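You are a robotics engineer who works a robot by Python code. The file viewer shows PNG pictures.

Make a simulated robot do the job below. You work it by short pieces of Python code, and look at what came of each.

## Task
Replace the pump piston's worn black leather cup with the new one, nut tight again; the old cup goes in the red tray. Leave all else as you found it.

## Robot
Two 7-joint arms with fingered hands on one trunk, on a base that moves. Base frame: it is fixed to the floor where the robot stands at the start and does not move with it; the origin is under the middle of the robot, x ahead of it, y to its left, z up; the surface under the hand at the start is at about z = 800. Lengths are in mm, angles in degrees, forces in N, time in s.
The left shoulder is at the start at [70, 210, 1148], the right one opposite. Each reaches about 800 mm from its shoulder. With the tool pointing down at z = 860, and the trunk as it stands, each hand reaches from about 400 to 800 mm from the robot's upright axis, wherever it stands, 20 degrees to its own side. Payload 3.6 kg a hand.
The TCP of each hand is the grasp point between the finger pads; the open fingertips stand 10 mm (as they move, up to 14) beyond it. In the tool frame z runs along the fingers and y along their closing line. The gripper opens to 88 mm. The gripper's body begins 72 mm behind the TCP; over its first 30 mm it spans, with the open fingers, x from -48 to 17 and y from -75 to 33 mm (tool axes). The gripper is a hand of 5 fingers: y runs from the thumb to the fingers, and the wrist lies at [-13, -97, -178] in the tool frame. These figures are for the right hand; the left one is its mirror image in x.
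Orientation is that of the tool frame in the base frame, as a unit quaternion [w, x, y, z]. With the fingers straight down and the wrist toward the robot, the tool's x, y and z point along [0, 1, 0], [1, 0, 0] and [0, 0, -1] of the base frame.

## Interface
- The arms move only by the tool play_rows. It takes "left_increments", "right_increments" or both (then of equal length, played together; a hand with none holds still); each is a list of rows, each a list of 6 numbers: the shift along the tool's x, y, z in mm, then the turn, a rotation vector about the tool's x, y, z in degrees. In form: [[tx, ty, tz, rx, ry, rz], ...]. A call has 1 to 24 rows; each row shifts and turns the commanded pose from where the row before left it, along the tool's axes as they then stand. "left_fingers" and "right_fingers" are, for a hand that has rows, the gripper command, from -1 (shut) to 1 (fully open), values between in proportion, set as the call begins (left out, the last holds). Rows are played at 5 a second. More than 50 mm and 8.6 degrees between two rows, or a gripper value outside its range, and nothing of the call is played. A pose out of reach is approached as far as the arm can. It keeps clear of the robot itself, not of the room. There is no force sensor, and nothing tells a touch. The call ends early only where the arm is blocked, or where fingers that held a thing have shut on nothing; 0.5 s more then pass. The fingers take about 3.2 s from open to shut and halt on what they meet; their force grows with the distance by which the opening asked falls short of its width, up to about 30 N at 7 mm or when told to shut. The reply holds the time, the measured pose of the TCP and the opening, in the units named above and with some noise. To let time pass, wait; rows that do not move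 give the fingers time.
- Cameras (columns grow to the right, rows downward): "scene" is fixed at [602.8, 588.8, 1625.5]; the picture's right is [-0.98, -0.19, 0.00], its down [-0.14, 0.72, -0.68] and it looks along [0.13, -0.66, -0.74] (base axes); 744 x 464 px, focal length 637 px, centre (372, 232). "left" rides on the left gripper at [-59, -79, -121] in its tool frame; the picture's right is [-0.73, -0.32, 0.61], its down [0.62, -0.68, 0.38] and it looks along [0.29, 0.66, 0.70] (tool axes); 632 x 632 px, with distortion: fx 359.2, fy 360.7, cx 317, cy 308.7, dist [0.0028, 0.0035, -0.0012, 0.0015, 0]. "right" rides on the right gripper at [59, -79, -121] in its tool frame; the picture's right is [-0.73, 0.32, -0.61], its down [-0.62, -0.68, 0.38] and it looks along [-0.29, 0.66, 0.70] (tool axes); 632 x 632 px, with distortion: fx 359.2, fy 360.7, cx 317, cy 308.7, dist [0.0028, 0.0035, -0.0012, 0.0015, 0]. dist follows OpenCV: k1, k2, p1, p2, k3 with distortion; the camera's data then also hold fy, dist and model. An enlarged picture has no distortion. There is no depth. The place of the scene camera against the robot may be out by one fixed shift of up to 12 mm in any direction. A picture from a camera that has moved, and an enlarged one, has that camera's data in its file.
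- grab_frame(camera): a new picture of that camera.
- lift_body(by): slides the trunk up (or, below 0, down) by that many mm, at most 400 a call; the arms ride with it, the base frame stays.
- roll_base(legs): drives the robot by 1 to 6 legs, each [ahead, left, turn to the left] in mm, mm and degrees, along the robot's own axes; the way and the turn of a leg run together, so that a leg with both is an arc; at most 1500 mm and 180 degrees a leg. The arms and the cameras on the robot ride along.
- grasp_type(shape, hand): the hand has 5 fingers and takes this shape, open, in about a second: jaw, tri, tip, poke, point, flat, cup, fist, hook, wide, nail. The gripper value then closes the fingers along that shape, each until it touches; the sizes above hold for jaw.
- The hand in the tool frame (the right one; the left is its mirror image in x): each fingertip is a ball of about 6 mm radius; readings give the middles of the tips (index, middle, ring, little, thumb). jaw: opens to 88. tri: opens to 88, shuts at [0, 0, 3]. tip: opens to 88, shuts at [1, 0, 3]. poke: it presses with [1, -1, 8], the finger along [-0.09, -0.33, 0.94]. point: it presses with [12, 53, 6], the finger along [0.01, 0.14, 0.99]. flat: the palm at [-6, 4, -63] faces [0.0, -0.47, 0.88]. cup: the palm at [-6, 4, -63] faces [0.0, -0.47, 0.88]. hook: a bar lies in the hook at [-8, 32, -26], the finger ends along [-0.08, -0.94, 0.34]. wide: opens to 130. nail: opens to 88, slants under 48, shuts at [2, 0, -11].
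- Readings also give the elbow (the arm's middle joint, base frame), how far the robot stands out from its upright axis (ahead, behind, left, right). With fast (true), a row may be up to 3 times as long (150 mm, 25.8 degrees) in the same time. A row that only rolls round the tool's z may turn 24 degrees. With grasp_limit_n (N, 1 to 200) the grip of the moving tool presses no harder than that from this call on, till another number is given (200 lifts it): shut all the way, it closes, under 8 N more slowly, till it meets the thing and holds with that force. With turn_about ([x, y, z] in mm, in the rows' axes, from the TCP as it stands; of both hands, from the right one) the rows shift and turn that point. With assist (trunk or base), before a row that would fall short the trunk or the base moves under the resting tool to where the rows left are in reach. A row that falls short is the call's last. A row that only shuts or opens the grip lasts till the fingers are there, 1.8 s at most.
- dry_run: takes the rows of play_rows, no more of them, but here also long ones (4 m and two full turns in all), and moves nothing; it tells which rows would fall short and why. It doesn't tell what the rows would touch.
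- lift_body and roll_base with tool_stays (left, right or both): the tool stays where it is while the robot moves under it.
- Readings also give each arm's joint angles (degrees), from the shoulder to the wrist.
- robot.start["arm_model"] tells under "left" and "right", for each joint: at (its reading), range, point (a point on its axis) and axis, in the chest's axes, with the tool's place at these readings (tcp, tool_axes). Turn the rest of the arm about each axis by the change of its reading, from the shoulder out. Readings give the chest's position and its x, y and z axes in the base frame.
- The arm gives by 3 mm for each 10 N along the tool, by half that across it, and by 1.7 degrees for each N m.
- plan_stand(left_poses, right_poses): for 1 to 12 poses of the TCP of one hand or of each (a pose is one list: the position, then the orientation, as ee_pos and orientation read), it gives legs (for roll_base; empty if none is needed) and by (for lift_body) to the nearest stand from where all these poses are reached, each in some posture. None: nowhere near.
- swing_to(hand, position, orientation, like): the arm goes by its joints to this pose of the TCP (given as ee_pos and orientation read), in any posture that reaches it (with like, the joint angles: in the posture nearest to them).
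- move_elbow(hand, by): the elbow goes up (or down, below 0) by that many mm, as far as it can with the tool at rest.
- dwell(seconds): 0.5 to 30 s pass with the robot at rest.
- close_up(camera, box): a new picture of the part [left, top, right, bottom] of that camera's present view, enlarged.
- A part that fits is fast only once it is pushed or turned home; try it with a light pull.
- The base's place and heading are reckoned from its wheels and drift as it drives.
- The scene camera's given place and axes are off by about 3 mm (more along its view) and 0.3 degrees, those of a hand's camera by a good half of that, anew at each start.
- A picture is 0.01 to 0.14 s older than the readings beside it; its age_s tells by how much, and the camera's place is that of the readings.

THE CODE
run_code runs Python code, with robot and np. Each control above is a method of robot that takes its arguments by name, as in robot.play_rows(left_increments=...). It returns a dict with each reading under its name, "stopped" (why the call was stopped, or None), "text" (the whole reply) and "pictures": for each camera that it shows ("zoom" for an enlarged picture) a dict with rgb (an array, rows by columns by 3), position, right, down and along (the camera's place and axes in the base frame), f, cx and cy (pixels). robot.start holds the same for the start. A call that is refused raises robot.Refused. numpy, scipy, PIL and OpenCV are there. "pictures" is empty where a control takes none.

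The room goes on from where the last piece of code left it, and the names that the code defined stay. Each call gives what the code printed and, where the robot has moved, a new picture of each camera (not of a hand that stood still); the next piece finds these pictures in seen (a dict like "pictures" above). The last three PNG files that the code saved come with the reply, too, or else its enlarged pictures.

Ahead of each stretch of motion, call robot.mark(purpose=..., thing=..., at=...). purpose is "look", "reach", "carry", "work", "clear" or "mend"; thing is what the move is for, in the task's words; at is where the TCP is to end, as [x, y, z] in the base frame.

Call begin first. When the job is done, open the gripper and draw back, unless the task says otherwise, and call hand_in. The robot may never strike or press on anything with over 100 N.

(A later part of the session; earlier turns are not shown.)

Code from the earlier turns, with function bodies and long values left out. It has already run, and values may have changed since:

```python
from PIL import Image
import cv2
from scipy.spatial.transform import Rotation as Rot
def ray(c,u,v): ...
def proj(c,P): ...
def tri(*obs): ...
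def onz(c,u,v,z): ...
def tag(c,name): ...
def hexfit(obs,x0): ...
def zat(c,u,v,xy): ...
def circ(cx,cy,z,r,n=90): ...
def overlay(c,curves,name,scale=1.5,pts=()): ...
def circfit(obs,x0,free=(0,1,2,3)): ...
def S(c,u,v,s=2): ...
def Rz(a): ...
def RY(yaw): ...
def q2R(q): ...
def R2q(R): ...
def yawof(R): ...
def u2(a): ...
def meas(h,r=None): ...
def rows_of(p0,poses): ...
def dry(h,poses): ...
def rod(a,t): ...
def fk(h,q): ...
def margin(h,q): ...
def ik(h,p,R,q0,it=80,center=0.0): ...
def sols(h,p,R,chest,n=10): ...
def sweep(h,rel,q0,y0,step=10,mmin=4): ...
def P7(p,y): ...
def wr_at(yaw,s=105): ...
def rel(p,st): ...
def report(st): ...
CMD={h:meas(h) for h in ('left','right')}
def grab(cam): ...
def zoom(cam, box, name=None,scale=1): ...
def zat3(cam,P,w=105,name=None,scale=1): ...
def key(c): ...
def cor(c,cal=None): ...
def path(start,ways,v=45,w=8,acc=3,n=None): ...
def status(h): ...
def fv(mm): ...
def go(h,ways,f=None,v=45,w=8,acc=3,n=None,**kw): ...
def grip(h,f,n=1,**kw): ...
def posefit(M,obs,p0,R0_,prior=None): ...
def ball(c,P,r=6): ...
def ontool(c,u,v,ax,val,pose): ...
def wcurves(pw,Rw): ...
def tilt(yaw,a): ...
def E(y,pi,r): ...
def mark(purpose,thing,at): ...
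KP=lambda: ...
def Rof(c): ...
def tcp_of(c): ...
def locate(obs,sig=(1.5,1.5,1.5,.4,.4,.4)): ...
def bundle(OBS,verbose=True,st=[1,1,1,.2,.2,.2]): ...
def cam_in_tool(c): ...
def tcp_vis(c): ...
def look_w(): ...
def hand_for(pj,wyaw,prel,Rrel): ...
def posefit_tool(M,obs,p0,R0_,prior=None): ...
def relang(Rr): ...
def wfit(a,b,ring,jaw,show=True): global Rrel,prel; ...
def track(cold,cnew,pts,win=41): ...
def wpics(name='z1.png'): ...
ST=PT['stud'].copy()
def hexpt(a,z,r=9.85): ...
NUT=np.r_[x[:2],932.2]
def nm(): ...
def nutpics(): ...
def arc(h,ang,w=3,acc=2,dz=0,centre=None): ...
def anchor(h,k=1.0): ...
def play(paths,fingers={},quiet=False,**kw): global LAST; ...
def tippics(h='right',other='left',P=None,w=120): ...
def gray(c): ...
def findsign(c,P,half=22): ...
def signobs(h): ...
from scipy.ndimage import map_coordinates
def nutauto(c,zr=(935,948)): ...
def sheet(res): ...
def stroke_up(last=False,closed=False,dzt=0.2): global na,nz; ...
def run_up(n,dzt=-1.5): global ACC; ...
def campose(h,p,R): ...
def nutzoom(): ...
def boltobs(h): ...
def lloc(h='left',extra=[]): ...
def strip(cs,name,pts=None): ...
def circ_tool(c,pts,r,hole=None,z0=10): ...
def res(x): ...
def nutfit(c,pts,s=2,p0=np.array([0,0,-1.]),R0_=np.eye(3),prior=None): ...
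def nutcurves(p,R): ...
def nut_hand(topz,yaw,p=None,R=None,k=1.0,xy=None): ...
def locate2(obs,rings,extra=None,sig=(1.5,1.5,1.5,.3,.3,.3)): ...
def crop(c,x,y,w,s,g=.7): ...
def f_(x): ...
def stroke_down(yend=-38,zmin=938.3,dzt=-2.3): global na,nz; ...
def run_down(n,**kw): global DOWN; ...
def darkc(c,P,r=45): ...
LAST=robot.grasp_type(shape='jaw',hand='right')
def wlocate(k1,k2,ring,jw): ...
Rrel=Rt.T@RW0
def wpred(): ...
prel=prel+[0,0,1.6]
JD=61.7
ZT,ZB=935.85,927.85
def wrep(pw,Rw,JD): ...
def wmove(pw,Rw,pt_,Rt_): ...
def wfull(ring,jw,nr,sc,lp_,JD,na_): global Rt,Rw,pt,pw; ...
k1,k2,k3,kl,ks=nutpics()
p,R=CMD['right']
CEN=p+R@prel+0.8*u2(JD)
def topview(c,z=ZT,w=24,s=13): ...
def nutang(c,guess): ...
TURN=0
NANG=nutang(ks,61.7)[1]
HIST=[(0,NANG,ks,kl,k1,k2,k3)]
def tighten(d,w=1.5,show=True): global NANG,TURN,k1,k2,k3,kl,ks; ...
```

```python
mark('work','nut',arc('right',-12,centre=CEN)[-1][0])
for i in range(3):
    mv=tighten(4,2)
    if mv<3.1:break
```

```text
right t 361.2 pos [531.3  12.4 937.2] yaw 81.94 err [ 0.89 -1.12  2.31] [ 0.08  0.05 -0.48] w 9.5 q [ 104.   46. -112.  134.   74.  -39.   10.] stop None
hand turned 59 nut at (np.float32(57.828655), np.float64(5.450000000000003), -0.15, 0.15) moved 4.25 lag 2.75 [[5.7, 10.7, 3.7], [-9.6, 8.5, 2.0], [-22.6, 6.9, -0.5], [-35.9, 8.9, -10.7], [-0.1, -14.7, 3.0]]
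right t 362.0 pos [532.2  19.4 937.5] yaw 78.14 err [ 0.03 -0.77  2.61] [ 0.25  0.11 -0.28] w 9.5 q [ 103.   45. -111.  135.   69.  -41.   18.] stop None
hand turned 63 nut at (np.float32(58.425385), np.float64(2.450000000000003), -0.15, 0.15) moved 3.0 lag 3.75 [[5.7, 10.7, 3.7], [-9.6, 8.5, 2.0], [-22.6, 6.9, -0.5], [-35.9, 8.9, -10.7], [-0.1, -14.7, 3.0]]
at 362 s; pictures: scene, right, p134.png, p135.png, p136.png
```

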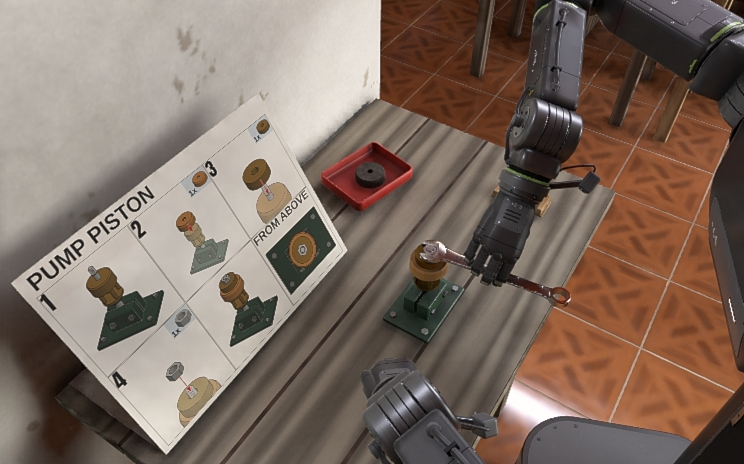

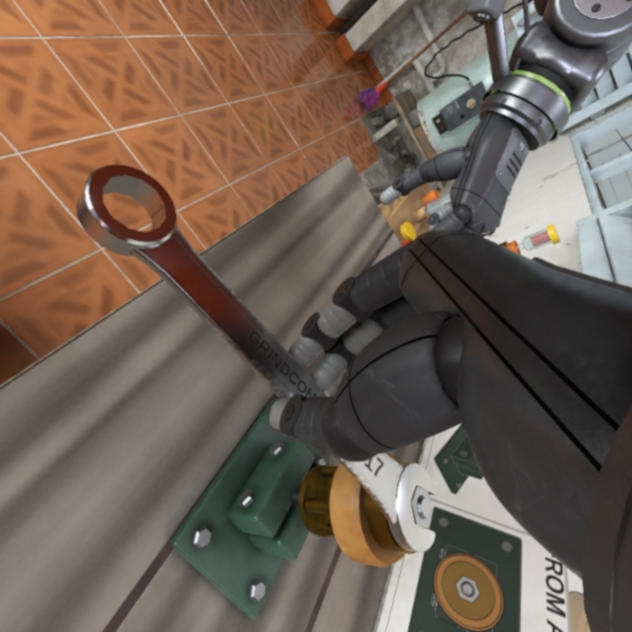

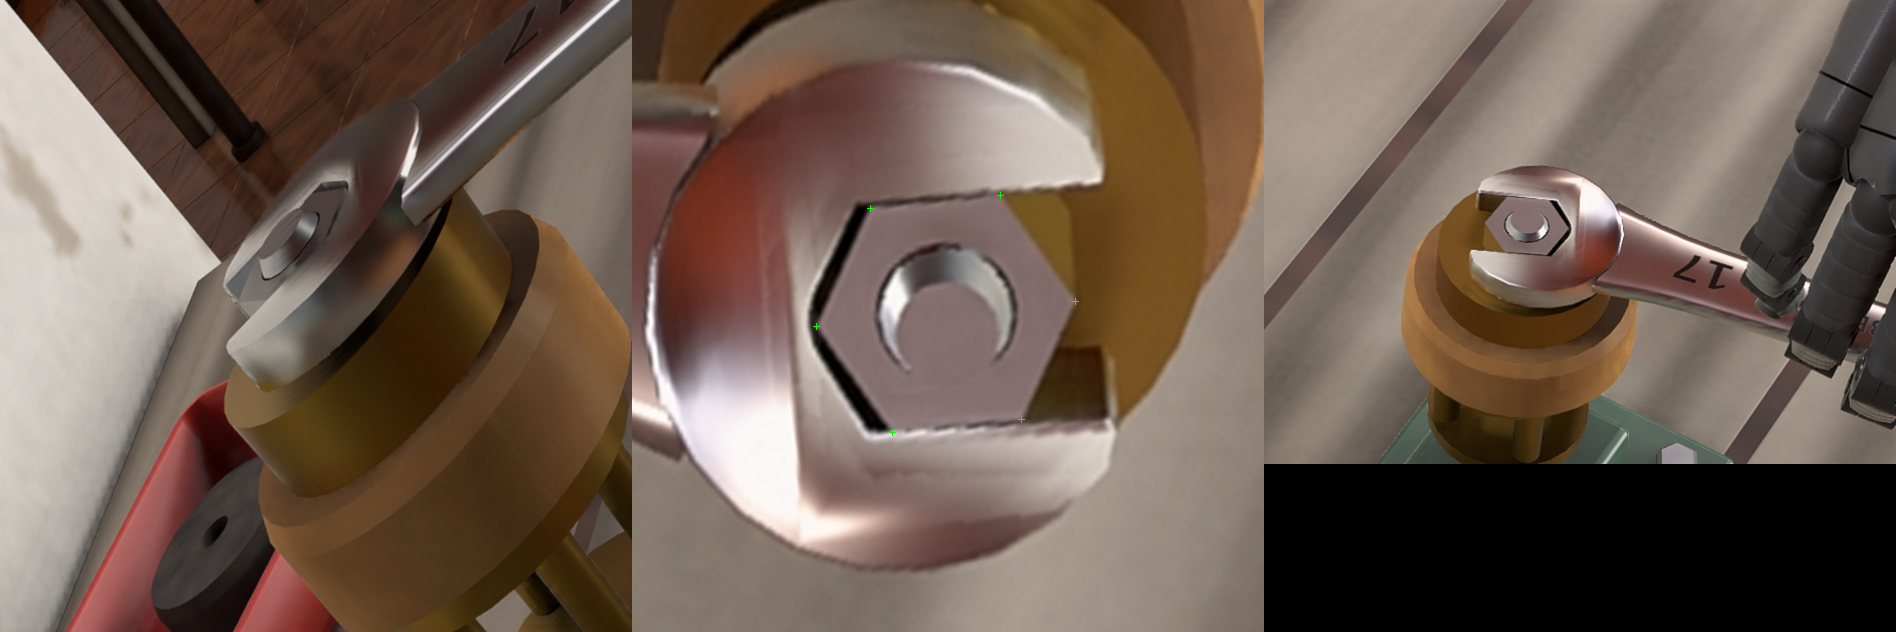

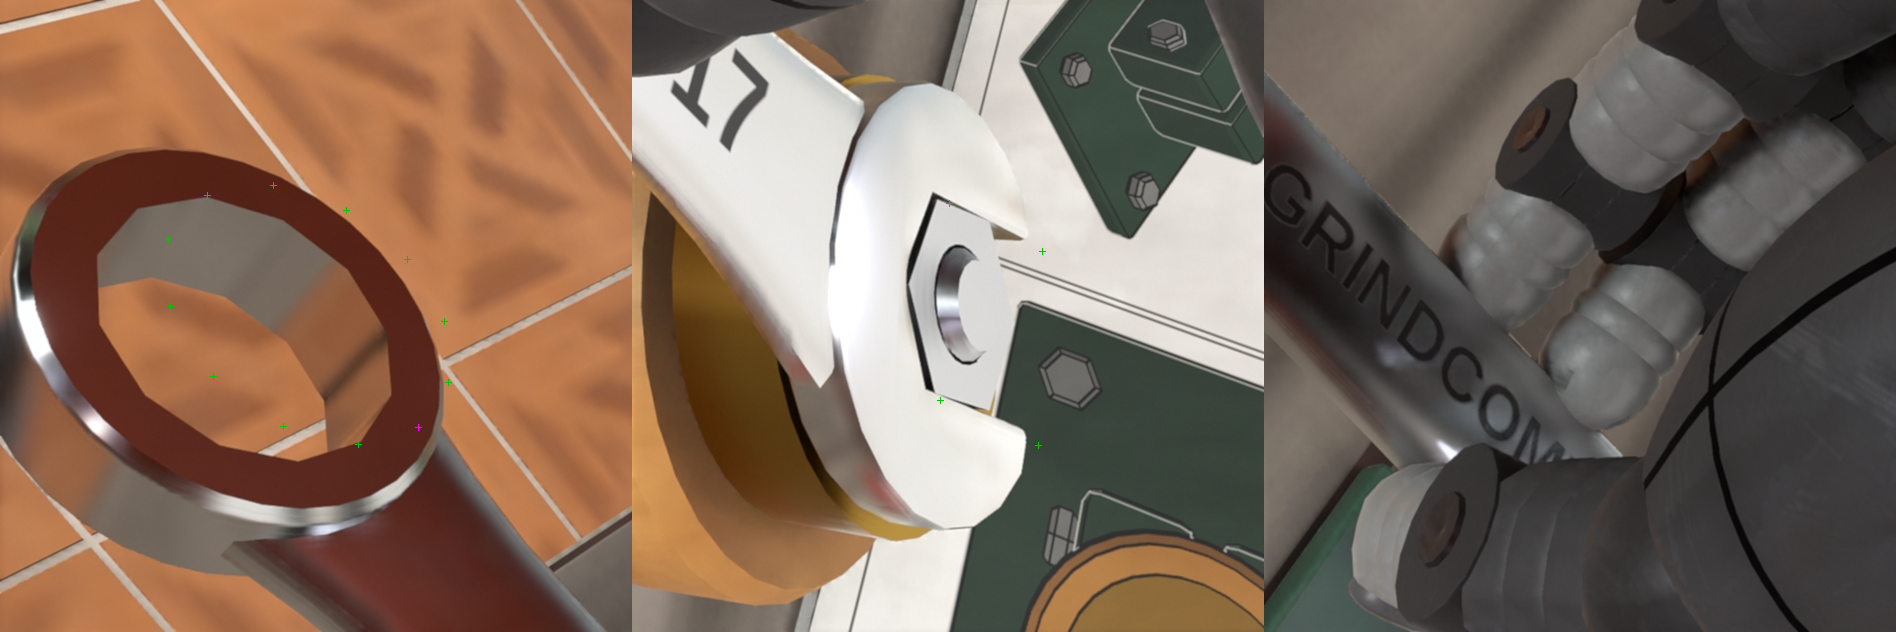

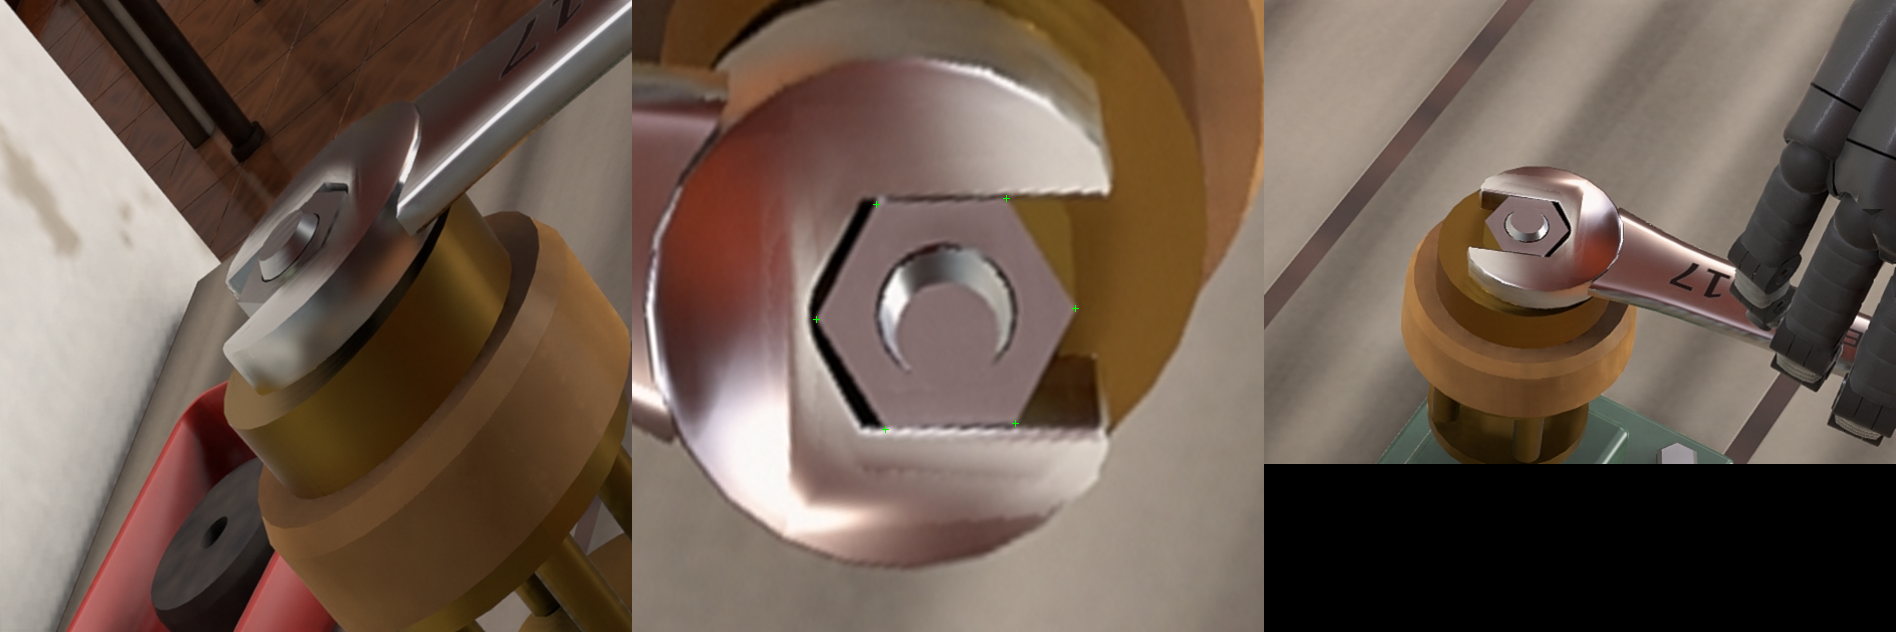

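```python
cand=[];ids=set()
def scan(v,n,d=0):
    if isinstance(v,dict) and 'rgb' in v and 'name' in v:
        if id(v['rgb']) not in ids: ids.add(id(v['rgb']));cand.append((n,v))
    elif d<3 and isinstance(v,(list,tuple)):
        for i,x in enumerate(v):scan(x,'%s[%d]'%(n,i),d+1)
    elif d<3 and isinstance(v,dict):
        for i,x in v.items():scan(x,'%s[%r]'%(n,i),d+1)
for n_,v_ in list(globals().items()):
    if not n_.startswith('_') and n_ not in('cand','HIST'):scan(v_,n_)
sel=[]
for n_,c_ in cand:
    try:q=proj(cor(c_),ST)[0]
    except Exception as e: continue
    H_,W_=c_['rgb'].shape[:2];sc_=c_['f']/np.linalg.norm(ST-c_['position'])
    if 40<q[0]<W_-40 and 40<q[1]<H_-40 and sc_>2.5 and (ST-c_['position'])@c_['along']>0: sel.append((n_,c_,sc_))
print([(i,n_,c_['name'],round(s_,1)) for i,(n_,c_,s_) in enumerate(sel)])
ims=[]
for i,(n_,c_,s_) in enumerate(sel):
    im=np.ascontiguousarray(topview(c_,w=30,s=3));cv2.putText(im,str(i),(3,16),0,.6,(0,255,0),1);ims.append(im)
ims+=[ims[0]*0]*(-len(ims)%10)
Image.fromarray(np.vstack([np.hstack(ims[i:i+10]) for i in range(0,len(ims),10)])).save(nm())
```

```text
[(0, 'z2', 'scene', np.float64(2.7)), (1, 'z3', 'right', np.float64(3.1)), (2, 'c', 'scene', np.float64(4.2)), (3, 'z8', 'left', np.float64(4.6)), (4, "OBS['stud'][3][0]", 'right', np.float64(5.4)), (5, "OBS['stud'][4][0]", 'left', np.float64(7.0)), (6, "OBS['stud'][5][0]", 'right', np.float64(5.5)), (7, "OBS['stud'][6][0]", 'left', np.float64(6.9)), (8, 'b', 'left', np.float64(6.9)), (9, 'd', 'right', np.float64(8.1)), (10, 'cc', 'right', np.float64(5.3)), (11, 'ob[12][1]', 'right', np.float64(7.4)), (12, 'ob[16][1]', 'scene', np.float64(4.2)), (13, 'ob[28][1]', 'left', np.float64(6.1)), (14, 'k2', 'right', np.float64(8.4)), (15, 'k5', 'left', np.float64(6.1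)), (16, 'k6', 'scene', np.float64(4.2)), (17, 'l1', 'left', np.float64(6.9)), (18, 'm1', 'left', np.float64(8.3)), (19, 'm2', 'right', np.float64(5.2)), (20, 'm3', 'scene', np.float64(4.2)), (21, 'm4', 'right', np.float64(9.5)), (22, 'm5', 'left', np.float64(6.1)), (23, 'm6', 'scene', np.float64(4.2)), (24, 'seatpic', 'right', np.float64(10.3)), (25, 'pts[0][0]', 'right', np.float64(5.3)), (26, 'pts[1][0]', 'scene', np.float64(4.2)), (27, 'pts[2][0]', 'left', np.float64(7.8)), (28, 'ex[0][1]', 'scene', np.float64(4.2)), (29, 'r_[0]', 'left', np.float64(6.9)), (30, 'r_[1]', 'scene', np.float64(4.2)), (31, 'o1', 'scene', np.float64(4.2)), (32, 'ns', 'scene', np.float64(4.2)), (33, 'kl', 'left', np.float64(6.1)), (34, 'ks', 'scene', np.float64(4.2))]
at 362 s; pictures: p137.png
```

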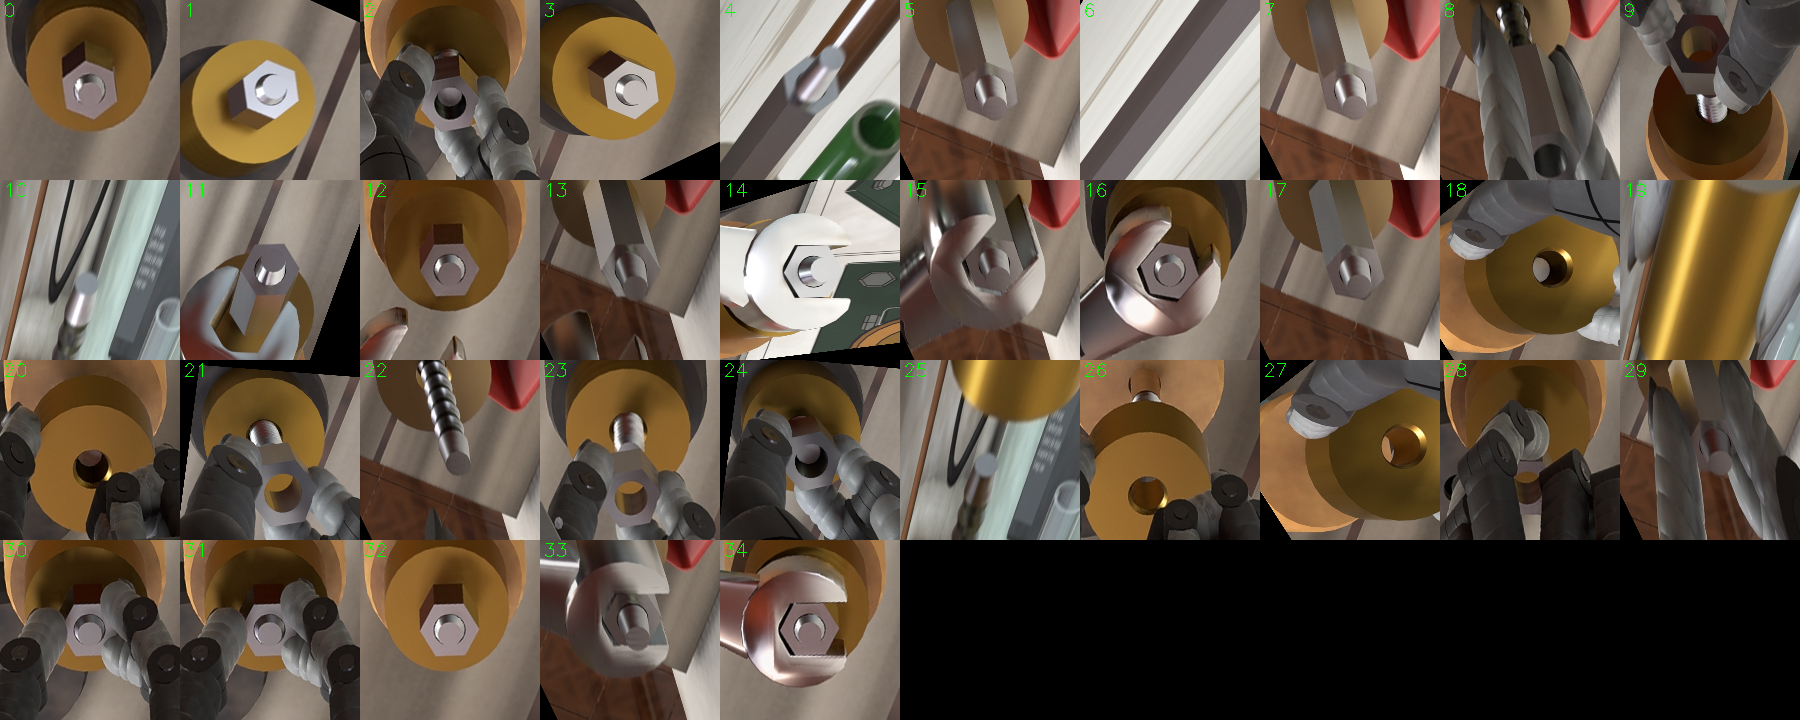

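```python
def sideview(c,w=8,s=36):
    cc=cor(c);d=np.r_[ST[:2],936.]-cc['position'];d/=np.linalg.norm(d);r=np.cross(d,[0,0,1.]);r/=np.linalg.norm(r);dn=np.cross(d,r)
    n=int(2*w*s);Y,X=np.indices((n*2//3,n));P=np.r_[ST[:2],936.]+np.outer((X.ravel()+.5)/s-w,r)+np.outer((Y.ravel()+.5)/s-w*2/3,dn)
    q=proj(cc,P).astype(np.float32);print('elev',np.degrees(np.arcsin(-d[2])))
    return cv2.remap(c['rgb'],q[:,0].reshape(X.shape),q[:,1].reshape(X.shape),cv2.INTER_CUBIC)
ims=[]
for i in (5,7,17,15,13,33):
    im=np.ascontiguousarray((np.clip(sideview(sel[i][1])/255.,0,1)**.75*255).astype(np.uint8));cv2.putText(im,str(i),(3,26),0,1,(0,255,0),2);ims.append(im)
Image.fromarray(np.vstack([np.hstack(ims[:3]),np.hstack(ims[3:])])).save(nm())
ims=[]
for i in (16,12,34):
    im=np.ascontiguousarray(sideview(sel[i][1]));cv2.putText(im,str(i),(3,26),0,1,(0,255,0),2);ims.append(im)
Image.fromarray(np.hstack(ims)).save(nm())
```

```text
elev 16.020744104750985
elev 16.07907692245452
elev 16.131784944721495
elev 15.866117522510523
elev 15.22158760972541
elev 15.348477984539459
elev 48.95814057972002
elev 48.95814057972002
elev 48.95814057972002
at 362 s; pictures: p138.png, p139.png
```

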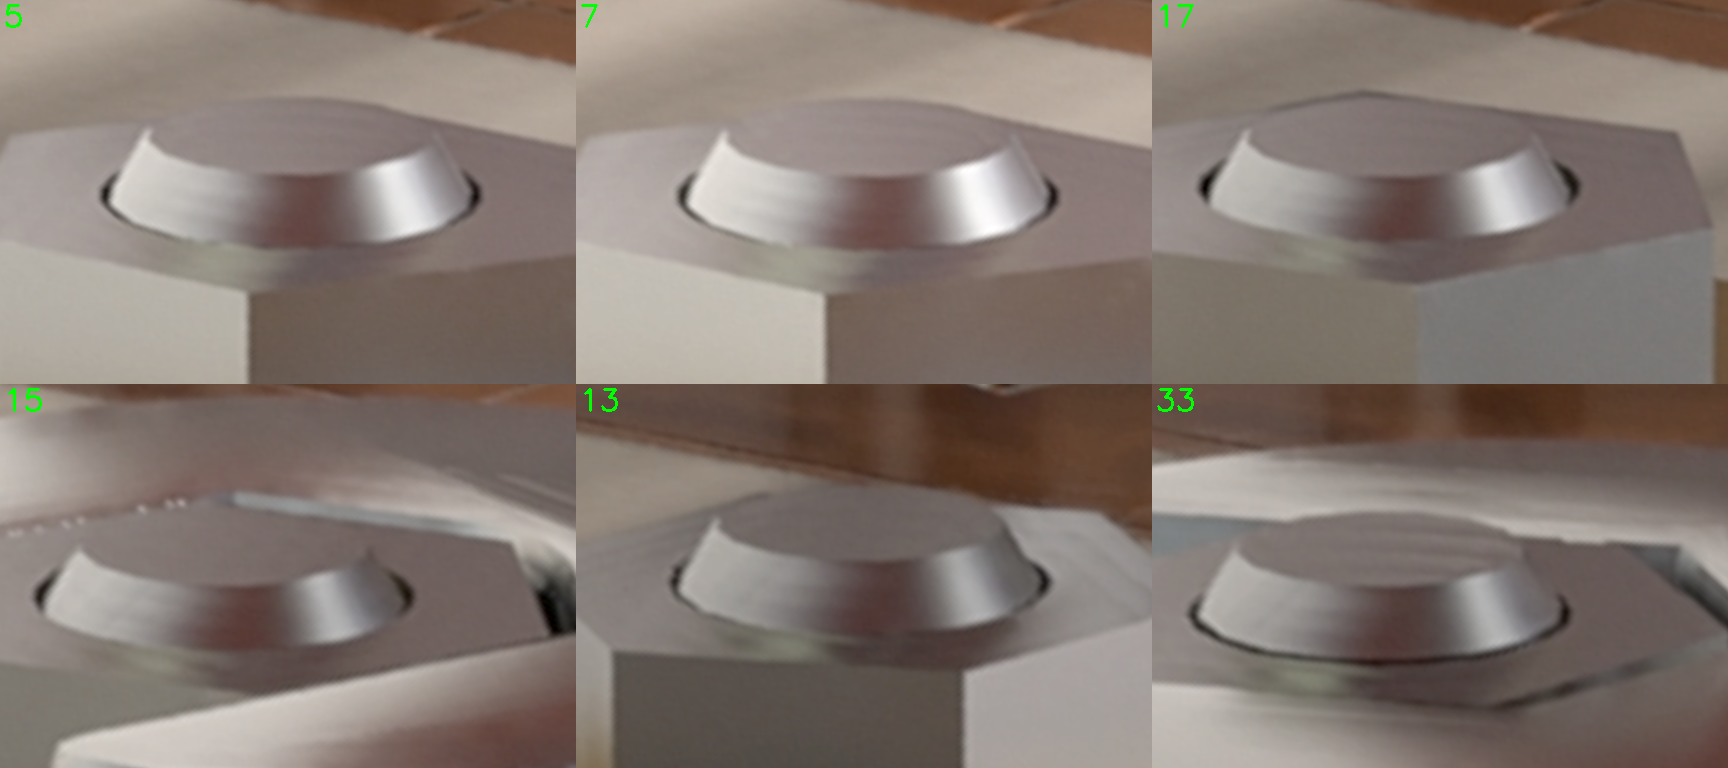

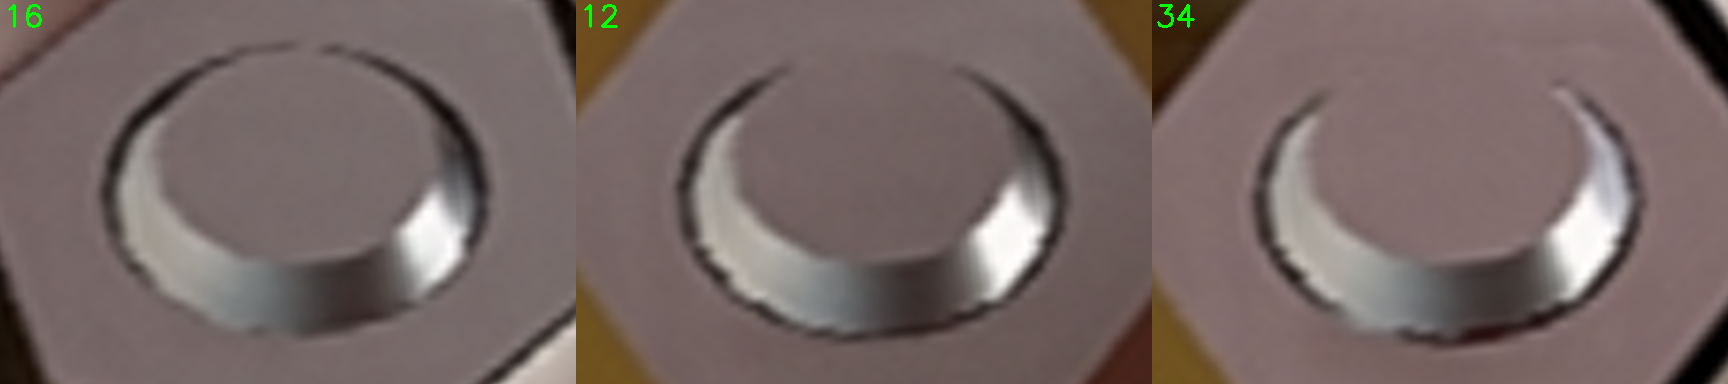

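```python
def edge(c):
    g=cv2.GaussianBlur(np.log(c['rgb'].astype(np.float32).mean(2)+10),(0,0),1.2);m=np.hypot(cv2.Sobel(g,cv2.CV_32F,1,0),cv2.Sobel(g,cv2.CV_32F,0,1));return np.minimum(m,.35)
E0=edge(HIST[1][6])
def trk(E1,x,y,w):
    m=cv2.matchTemplate(E1[y-w-30:y+w+30,x-w-30:x+w+30],E0[y-w:y+w,x-w:x+w],cv2.TM_CCOEFF_NORMED);_,mx,_,(i,j)=cv2.minMaxLoc(m);return i-30,j-30,round(mx,2)
for h in HIST: print(h[0],round(h[1],1),'thumb',trk(edge(h[6]),185,510,60),'index',trk(edge(h[6]),290,135,55),'middle',trk(edge(h[6]),400,270,55))
ims=[cv2.resize(h[6]['rgb'],(316,316),interpolation=cv2.INTER_AREA) for h in HIST]
Image.fromarray(np.vstack([np.hstack(ims[:6]),np.hstack(ims[6:12])])).save(nm())
```

```text
0 61.7 thumb (1, 0, 0.94) index (0, 4, 0.84) middle (0, 0, 0.8)
7 56.2 thumb (0, 0, 1.0) index (0, 0, 1.0) middle (0, 0, 1.0)
13 49.7 thumb (0, 0, 0.96) index (0, 0, 0.92) middle (0, 0, 0.93)
19 43.7 thumb (0, 0, 0.92) index (-3, -2, 0.84) middle (0, 0, 0.82)
25 37.7 thumb (-1, -1, 0.89) index (-3, -3, 0.81) middle (0, 0, 0.77)
31 32.0 thumb (0, 0, 0.87) index (-3, -2, 0.79) middle (-1, 1, 0.75)
37 26.4 thumb (2, 5, 0.86) index (-4, 0, 0.78) middle (0, 2, 0.77)
43 21.2 thumb (1, 6, 0.85) index (-4, 1, 0.76) middle (0, 3, 0.72)
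49 15.2 thumb (0, 8, 0.83) index (-5, 3, 0.75) middle (1, 8, 0.64)
55 9.7 thumb (-1, 9, 0.83) index (-6, 5, 0.73) middle (0, 9, 0.62)
59 5.5 thumb (-1, 11, 0.82) index (-10, 3, 0.65) middle (-1, 9, 0.59)
63 2.5 thumb (-1, 13, 0.78) index (-11, 4, 0.62) middle (-3, 10, 0.61)
at 362 s; pictures: p140.png
```

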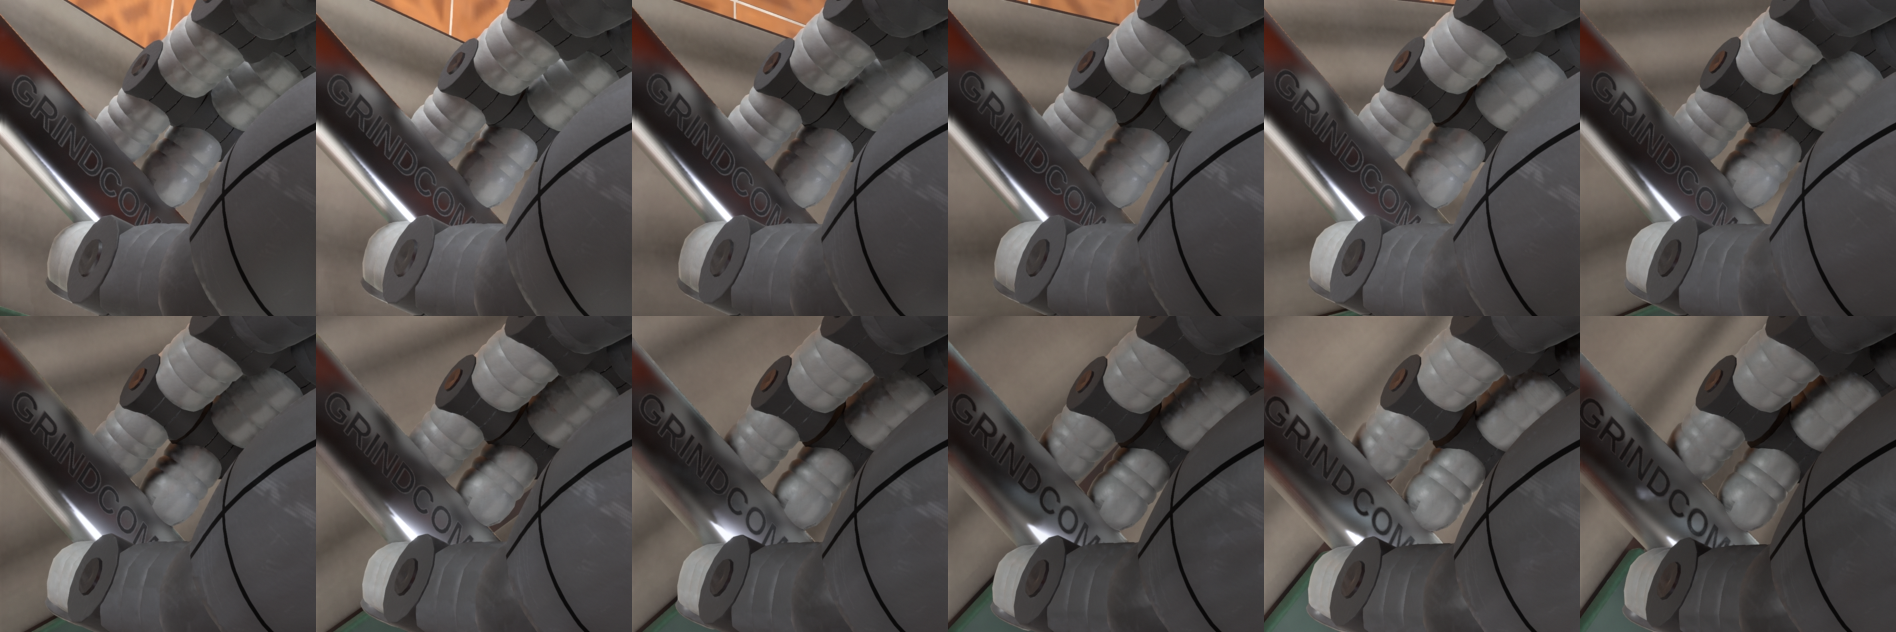

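```python
import glob
fs=sorted(glob.glob('*_zoom.png'),key=lambda s:int(s.split('_')[0]));print(len(fs),fs[:3],fs[-3:])
if fs: print(Image.open(fs[len(fs)//3]).info)
```

```text
0 [] []
at 362 s; pictures: none, as the robot has not moved
```

```python
ring={0:(360,443),1:(391,396),2:(386,333),3:(347,269),4:(281,219),5:(206,197),6:(137,209),7:(97,256),8:(100,326),9:(145,396),10:(220,446),11:(298,462)}
jw=dict(jbR=(925,389),jtR=(1025,431),jbL=(933,192),jtL=(1028,238))
wfit(k1,k2,ring,jw)
ob=signobs('right');print([o[0] for o in ob])
ZT2=935.6
ob+=[(hexpt(2.4+a_,ZT2),k2,u-632,v) for a_,u,v in ((180,908,286),(120,938,199),(240,934,391),(300,994,411),(60,990,222))]
locate(ob,sig=(1.5,1.5,1.5,.25,.25,.25));pt,Rt=tcp_vis(k2)
c_,C_=CMD['right'];print('tcp',pt,'cmd',c_,'diff',pt-c_,'in tool',C_.T@(pt-c_),np.degrees(Rot.from_matrix(Rt@C_.T).as_rotvec()));wrep(pt+Rt@prel,Rt@Rrel,2.4)
print(LAST['right_joints'] if 'right_joints' in LAST else [k for k in LAST])
print(dry('right',arc('right',-30,3,1,centre=CEN)))
```

```text
in hand [-94.41  -8.63  17.6 ] [-3.51  8.59 -0.34] s98 [ 2.31 -2.69  2.96] res 1.3341349585733724
['sC', 'sTL', 'sBL']
station [-0.54  0.34 -0.91  0.07 -0.07  0.2 ] res [ 0.03  0.23  0.36 -0.61  0.19  0.12  1.59 -1.78  0.1   0.89  2.1   2.52 -3.79 -0.75 -0.49 -0.84]
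tcp [532.07  17.84 936.12] cmd [532.17  20.17 934.89] diff [-0.09 -2.34  1.23] in tool [-0.55 -2.32 -1.15] [0.26 0.02 0.04]
  jaw [624.35  -9.83 932.11] along/across [-1.05  0.16] jaw dir 0.3 pitch 0.4 roll 0.1
['stopped', 'text', 't', 'left_ee_pos', 'left_orientation', 'left_width', 'left_shape', 'left_fingertips', 'left_joint angles', 'left_elbow', 'right_ee_pos', 'right_orientation', 'right_width', 'right_shape', 'right_fingertips', 'right_joint angles', 'right_elbow', "right joints allow a turn about the tool's z of", 'trunk travel left (down, up)', 'robot x, y, heading', 'stands out', 'chest position', 'chest axes', 'pictures']
every row is in reach
right fingertips at the last pose, as now bent (base frame): [[565.0, 75.0, 932.0], [574.0, 64.0, 935.0], [582.0, 53.0, 940.0], [592.0, 46.0, 951.0], [552.0, 52.0, 933.0]]
at 362 s; pictures: scene, 1274_zoom.png, 1276_zoom.png, 1278_zoom.png
```

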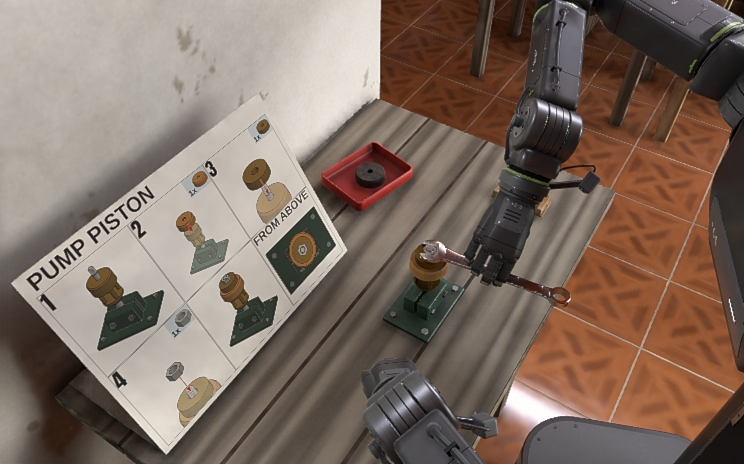

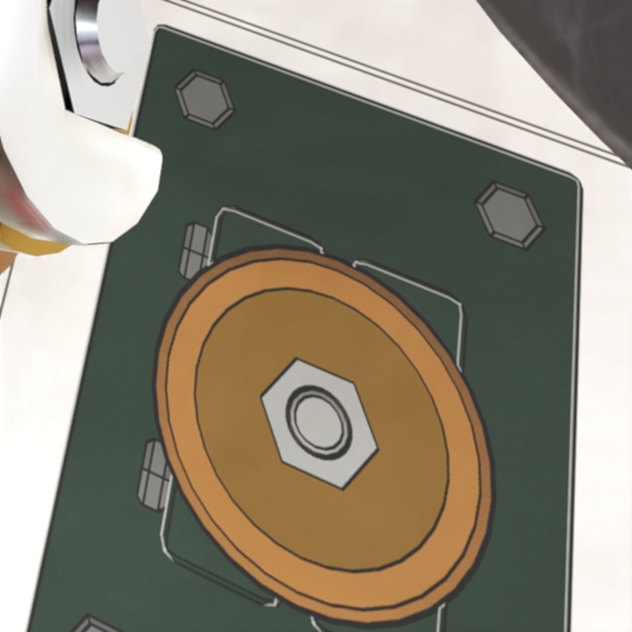

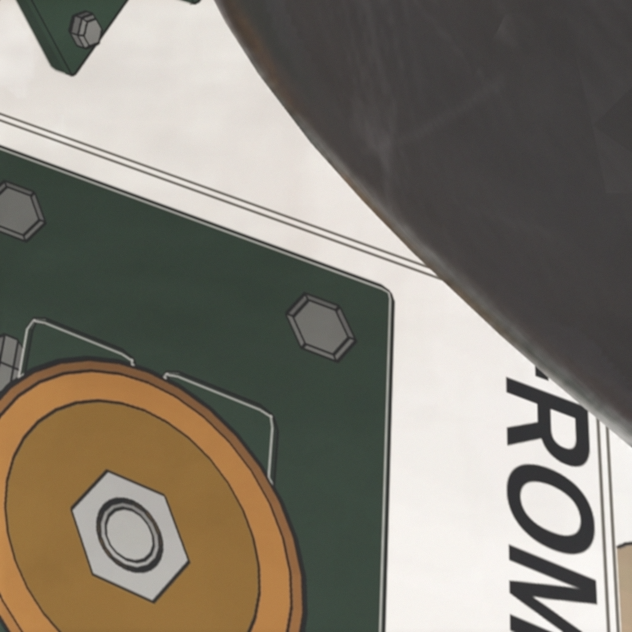

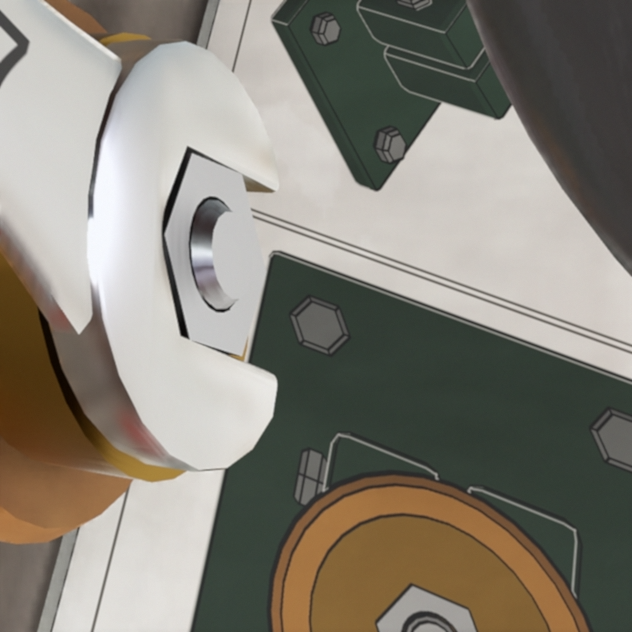

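```python
def hexfit(c,a0,edges):
    cc=cor(c);im=(c['rgb'].astype(float)/255)[:,:,2];rows=[];rhs=[]
    view=(np.r_[NUT[:2],ZT]-cc['position']);hv=view[:2]/-view[2]   # apparent shift in the plane per mm of height
    for k in edges:
        n=u2(a0+30+60*k);t=u2(a0+120+60*k)
        for s_ in (-2.2,2.2):
            rr=np.arange(7.6,9.3,.02);ts=np.linspace(s_-1.8,s_+1.8,25)
            P=np.r_[NUT[:2],ZT]+rr[:,None,None]*n+ts[None,:,None]*t
            pr=map_coordinates(im,proj(cc,P.reshape(-1,3))[:,::-1].T,order=3).reshape(len(rr),-1).mean(1)
            hi=pr[:10].mean();lo=pr.min();j=np.argmax(pr<(hi+lo)/2);rows.append([1,n[:2]@hv,n[:2]@[-hv[1],hv[0]],s_]);rhs.append(rr[j])
    x,*_=np.linalg.lstsq(np.array(rows),np.array(rhs),rcond=None);return x
for nme,c_,g in [('loosened',sel[16][1],49.4)]+[('hist',h[2],h[1]) for h in HIST]:
    a0=nutang(c_,g)[1];x=hexfit(c_,a0,(-1,0,2,3));print(nme,round(a0,2),'apothem %.2f dz %.3f side %.2f rot %.1f'%(x[0],x[1],x[2],-np.degrees(x[3])),' dz minus thread %.3f'%(x[1]-(a0-61.7)/240),c_['cx'],c_['cy'])
def protr(c):
    im=sideview(c).astype(float).mean(2);g=cv2.GaussianBlur(im,(0,0),2)
    out=[]
    for xs in ((20,150),(380,520)):
        sub=g[150:260,xs[0]:xs[1]];y,x=np.unravel_index(sub.argmin(),sub.shape);out.append((x+xs[0],y+150))
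    xm=(out[0][0]+out[1][0])//2
    ys=[]
    for dx in (-85,85):
        pr=g[:,xm+dx-12:xm+dx+12].mean(1);d=np.gradient(pr);y0=int(out[0][1]);j=y0-60+np.argmax(d[y0-60:y0+5]);w=np.clip(d[j-8:j+9],0,None);ys.append((w*np.arange(j-8,j+9)).sum()/w.sum())
    yb=[]
    for dx in (-105,105):
        pr=g[:,xm+dx-10:xm+dx+10].mean(1);d=-np.gradient(pr);y0=int(out[0][1]);j=y0+15+np.argmax(d[y0+15:y0+65]);yb.append(j)
    return out,np.round(ys,1),round(np.mean([o[1] for o in out])-np.mean(ys),1)
for i in (5,7,17,13,29):print(i,protr(sel[i][1]))
for h in HIST:print(h[1],protr(h[3]))
```

```text
loosened 49.15 apothem 8.64 dz 0.247 side -0.15 rot 0.1  dz minus thread 0.300 25.5 120.5
hist 61.7 apothem 8.64 dz 0.003 side -0.13 rot 0.1  dz minus thread 0.003 25.5 120.5
hist 56.2 apothem 8.64 dz -0.003 side -0.13 rot -0.1  dz minus thread 0.020 25.5 120.5
hist 49.7 apothem 8.64 dz -0.040 side -0.14 rot -0.2  dz minus thread 0.010 25.5 120.5
hist 43.7 apothem 8.63 dz -0.065 side -0.15 rot -0.1  dz minus thread 0.010 25.5 120.5
hist 37.7 apothem 8.63 dz -0.063 side -0.12 rot -0.6  dz minus thread 0.037 25.5 120.5
hist 31.95 apothem 8.62 dz -0.106 side -0.18 rot -0.1  dz minus thread 0.018 25.5 120.5
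hist 26.45 apothem 8.62 dz -0.122 side -0.17 rot -0.2  dz minus thread 0.025 25.5 120.5
hist 21.2 apothem 8.62 dz -0.146 side -0.16 rot -0.1  dz minus thread 0.023 25.5 120.5
hist 15.2 apothem 8.62 dz -0.156 side -0.17 rot -0.2  dz minus thread 0.037 25.5 120.5
hist 9.7 apothem 8.62 dz -0.170 side -0.18 rot 0.2  dz minus thread 0.047 25.5 120.5
hist 5.45 apothem 8.62 dz -0.199 side -0.17 rot 0.1  dz minus thread 0.035 25.5 120.5
hist 2.45 apothem 8.62 dz -0.203 side -0.19 rot -0.1  dz minus thread 0.044 25.5 120.5
elev 16.020744104750985
5 ([(np.int64(105), np.int64(192)), (np.int64(475), np.int64(197))], array([165.6, 164.3]), np.float64(29.5))
elev 16.07907692245452
7 ([(np.int64(106), np.int64(194)), (np.int64(477), np.int64(197))], array([167.2, 166.6]), np.float64(28.6))
elev 16.131784944721495
17 ([(np.int64(53), np.int64(185)), (np.int64(420), np.int64(183))], array([167.6, 167.1]), np.float64(16.6))
elev 15.22158760972541
13 ([(np.int64(98), np.int64(197)), (np.int64(468), np.int64(198))], array([168.1, 167.6]), np.float64(29.7))
elev 15.29721720426916
29 ([(np.int64(31), np.int64(209)), (np.int64(401), np.int64(208))], array([166.3, 193.1]), np.float64(28.8))
elev 15.367965990916058
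61.7 ([(np.int64(75), np.int64(216)), (np.int64(444), np.int64(215))], array([185.7, 185.6]), np.float64(29.8))
elev 15.373955321938315
56.2 ([(np.int64(69), np.int64(219)), (np.int64(438), np.int64(222))], array([191.1, 191.2]), np.float64(29.4))
elev 15.352618972374756
49.7 ([(np.int64(73), np.int64(216)), (np.int64(442), np.int64(223))], array([187.7, 187.1]), np.float64(32.1))
elev 15.392731492199037
43.7 ([(np.int64(71), np.int64(220)), (np.int64(441), np.int64(221))], array([189.5, 181. ]), np.float64(35.3))
elev 15.37478415009335
37.7 ([(np.int64(72), np.int64(219)), (np.int64(442), np.int64(221))], array([187.1, 184.1]), np.float64(34.4))
elev 15.352608569643238
31.950000000000003 ([(np.int64(74), np.int64(217)), (np.int64(443), np.int64(220))], array([187.2, 185.9]), np.float64(32.0))
elev 15.35607674494364
26.450000000000003 ([(np.int64(72), np.int64(222)), (np.int64(442), np.int64(224))], array([189.9, 188.9]), np.float64(33.6))
elev 15.407084284423505
21.200000000000003 ([(np.int64(80), np.int64(237)), (np.int64(442), np.int64(222))], array([189.2, 187.6]), np.float64(41.1))
elev 15.380867983914978
15.200000000000003 ([(np.int64(72), np.int64(226)), (np.int64(442), np.int64(226))], array([189.5, 169.6]), np.float64(46.5))
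elev 15.349650798280253
9.700000000000003 ([(np.int64(42), np.int64(233)), (np.int64(412), np.int64(228))], array([191.3, 190.1]), np.float64(39.8))
elev 15.328495635377028
5.450000000000003 ([(np.int64(47), np.int64(243)), (np.int64(410), np.int64(231))], array([193.8, 191.9]), np.float64(44.2))
elev 15.348477984539459
2.450000000000003 ([(np.int64(48), np.int64(242)), (np.int64(413), np.int64(229))], array([194.2, 192.8]), np.float64(42.0))
at 362 s; pictures: none, as the robot has not moved
```

```python
mark('work','nut',arc('right',-15,centre=CEN)[-1][0])
for i in range(3):
    mv=tighten(5,2);h=HIST[-1];print('   thumb',trk(edge(h[6]),185,510,60))
    if mv<3.4:break
```

```text
right t 363.1 pos [535.3  26.7 936.8] yaw 73.06 err [ 0.3  -1.6   1.91] [ 0.39  0.14 -0.35] w 9.5 q [ 101.   43. -109.  135.   63.  -44.   28.] stop None
hand turned 68 nut at (np.float32(53.577087), np.float64(-2.299999999999997), -0.15, 0.15) moved 4.75 lag 4.0 [[5.9, 10.2, 2.9], [-9.6, 8.5, 2.0], [-22.6, 6.9, -0.5], [-35.9, 8.9, -10.7], [0.8, -15.2, 3.2]]
   thumb (-2, 17, 0.75)
right t 364.1 pos [540.6  33.7 936.1] yaw 68.15 err [ 2.07 -2.44  1.21] [ 0.18  0.2  -0.26] w 9.4 q [ 100.   41. -108.  135.   60.  -48.   36.] stop None
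hand turned 73 nut at (np.float32(52.141354), np.float64(-7.299999999999997), -0.15, 0.15) moved 5.0 lag 4.0 [[5.9, 10.2, 2.9], [-9.6, 8.5, 2.0], [-22.6, 6.9, -0.5], [-35.9, 8.9, -10.7], [0.8, -15.2, 3.2]]
   thumb (-4, 18, 0.73)
right t 365.1 pos [543.2  41.9 936.1] yaw 63.2 err [ 0.46 -1.74  1.21] [ 0.16  0.1  -0.22] w 9.4 q [  99.   38. -106.  134.   56.  -53.   43.] stop None
hand turned 78 nut at (np.float32(50.35097), np.float64(-12.549999999999997), -0.15, 0.15) moved 5.25 lag 3.75 [[5.0, 9.5, 3.1], [-9.3, 7.2, 1.9], [-22.6, 6.9, -0.5], [-35.9, 8.9, -10.7], [-0.1, -15.6, 3.3]]
   thumb (-7, 17, 0.73)
at 365 s; pictures: scene, right, p144.png, p145.png, p146.png
```

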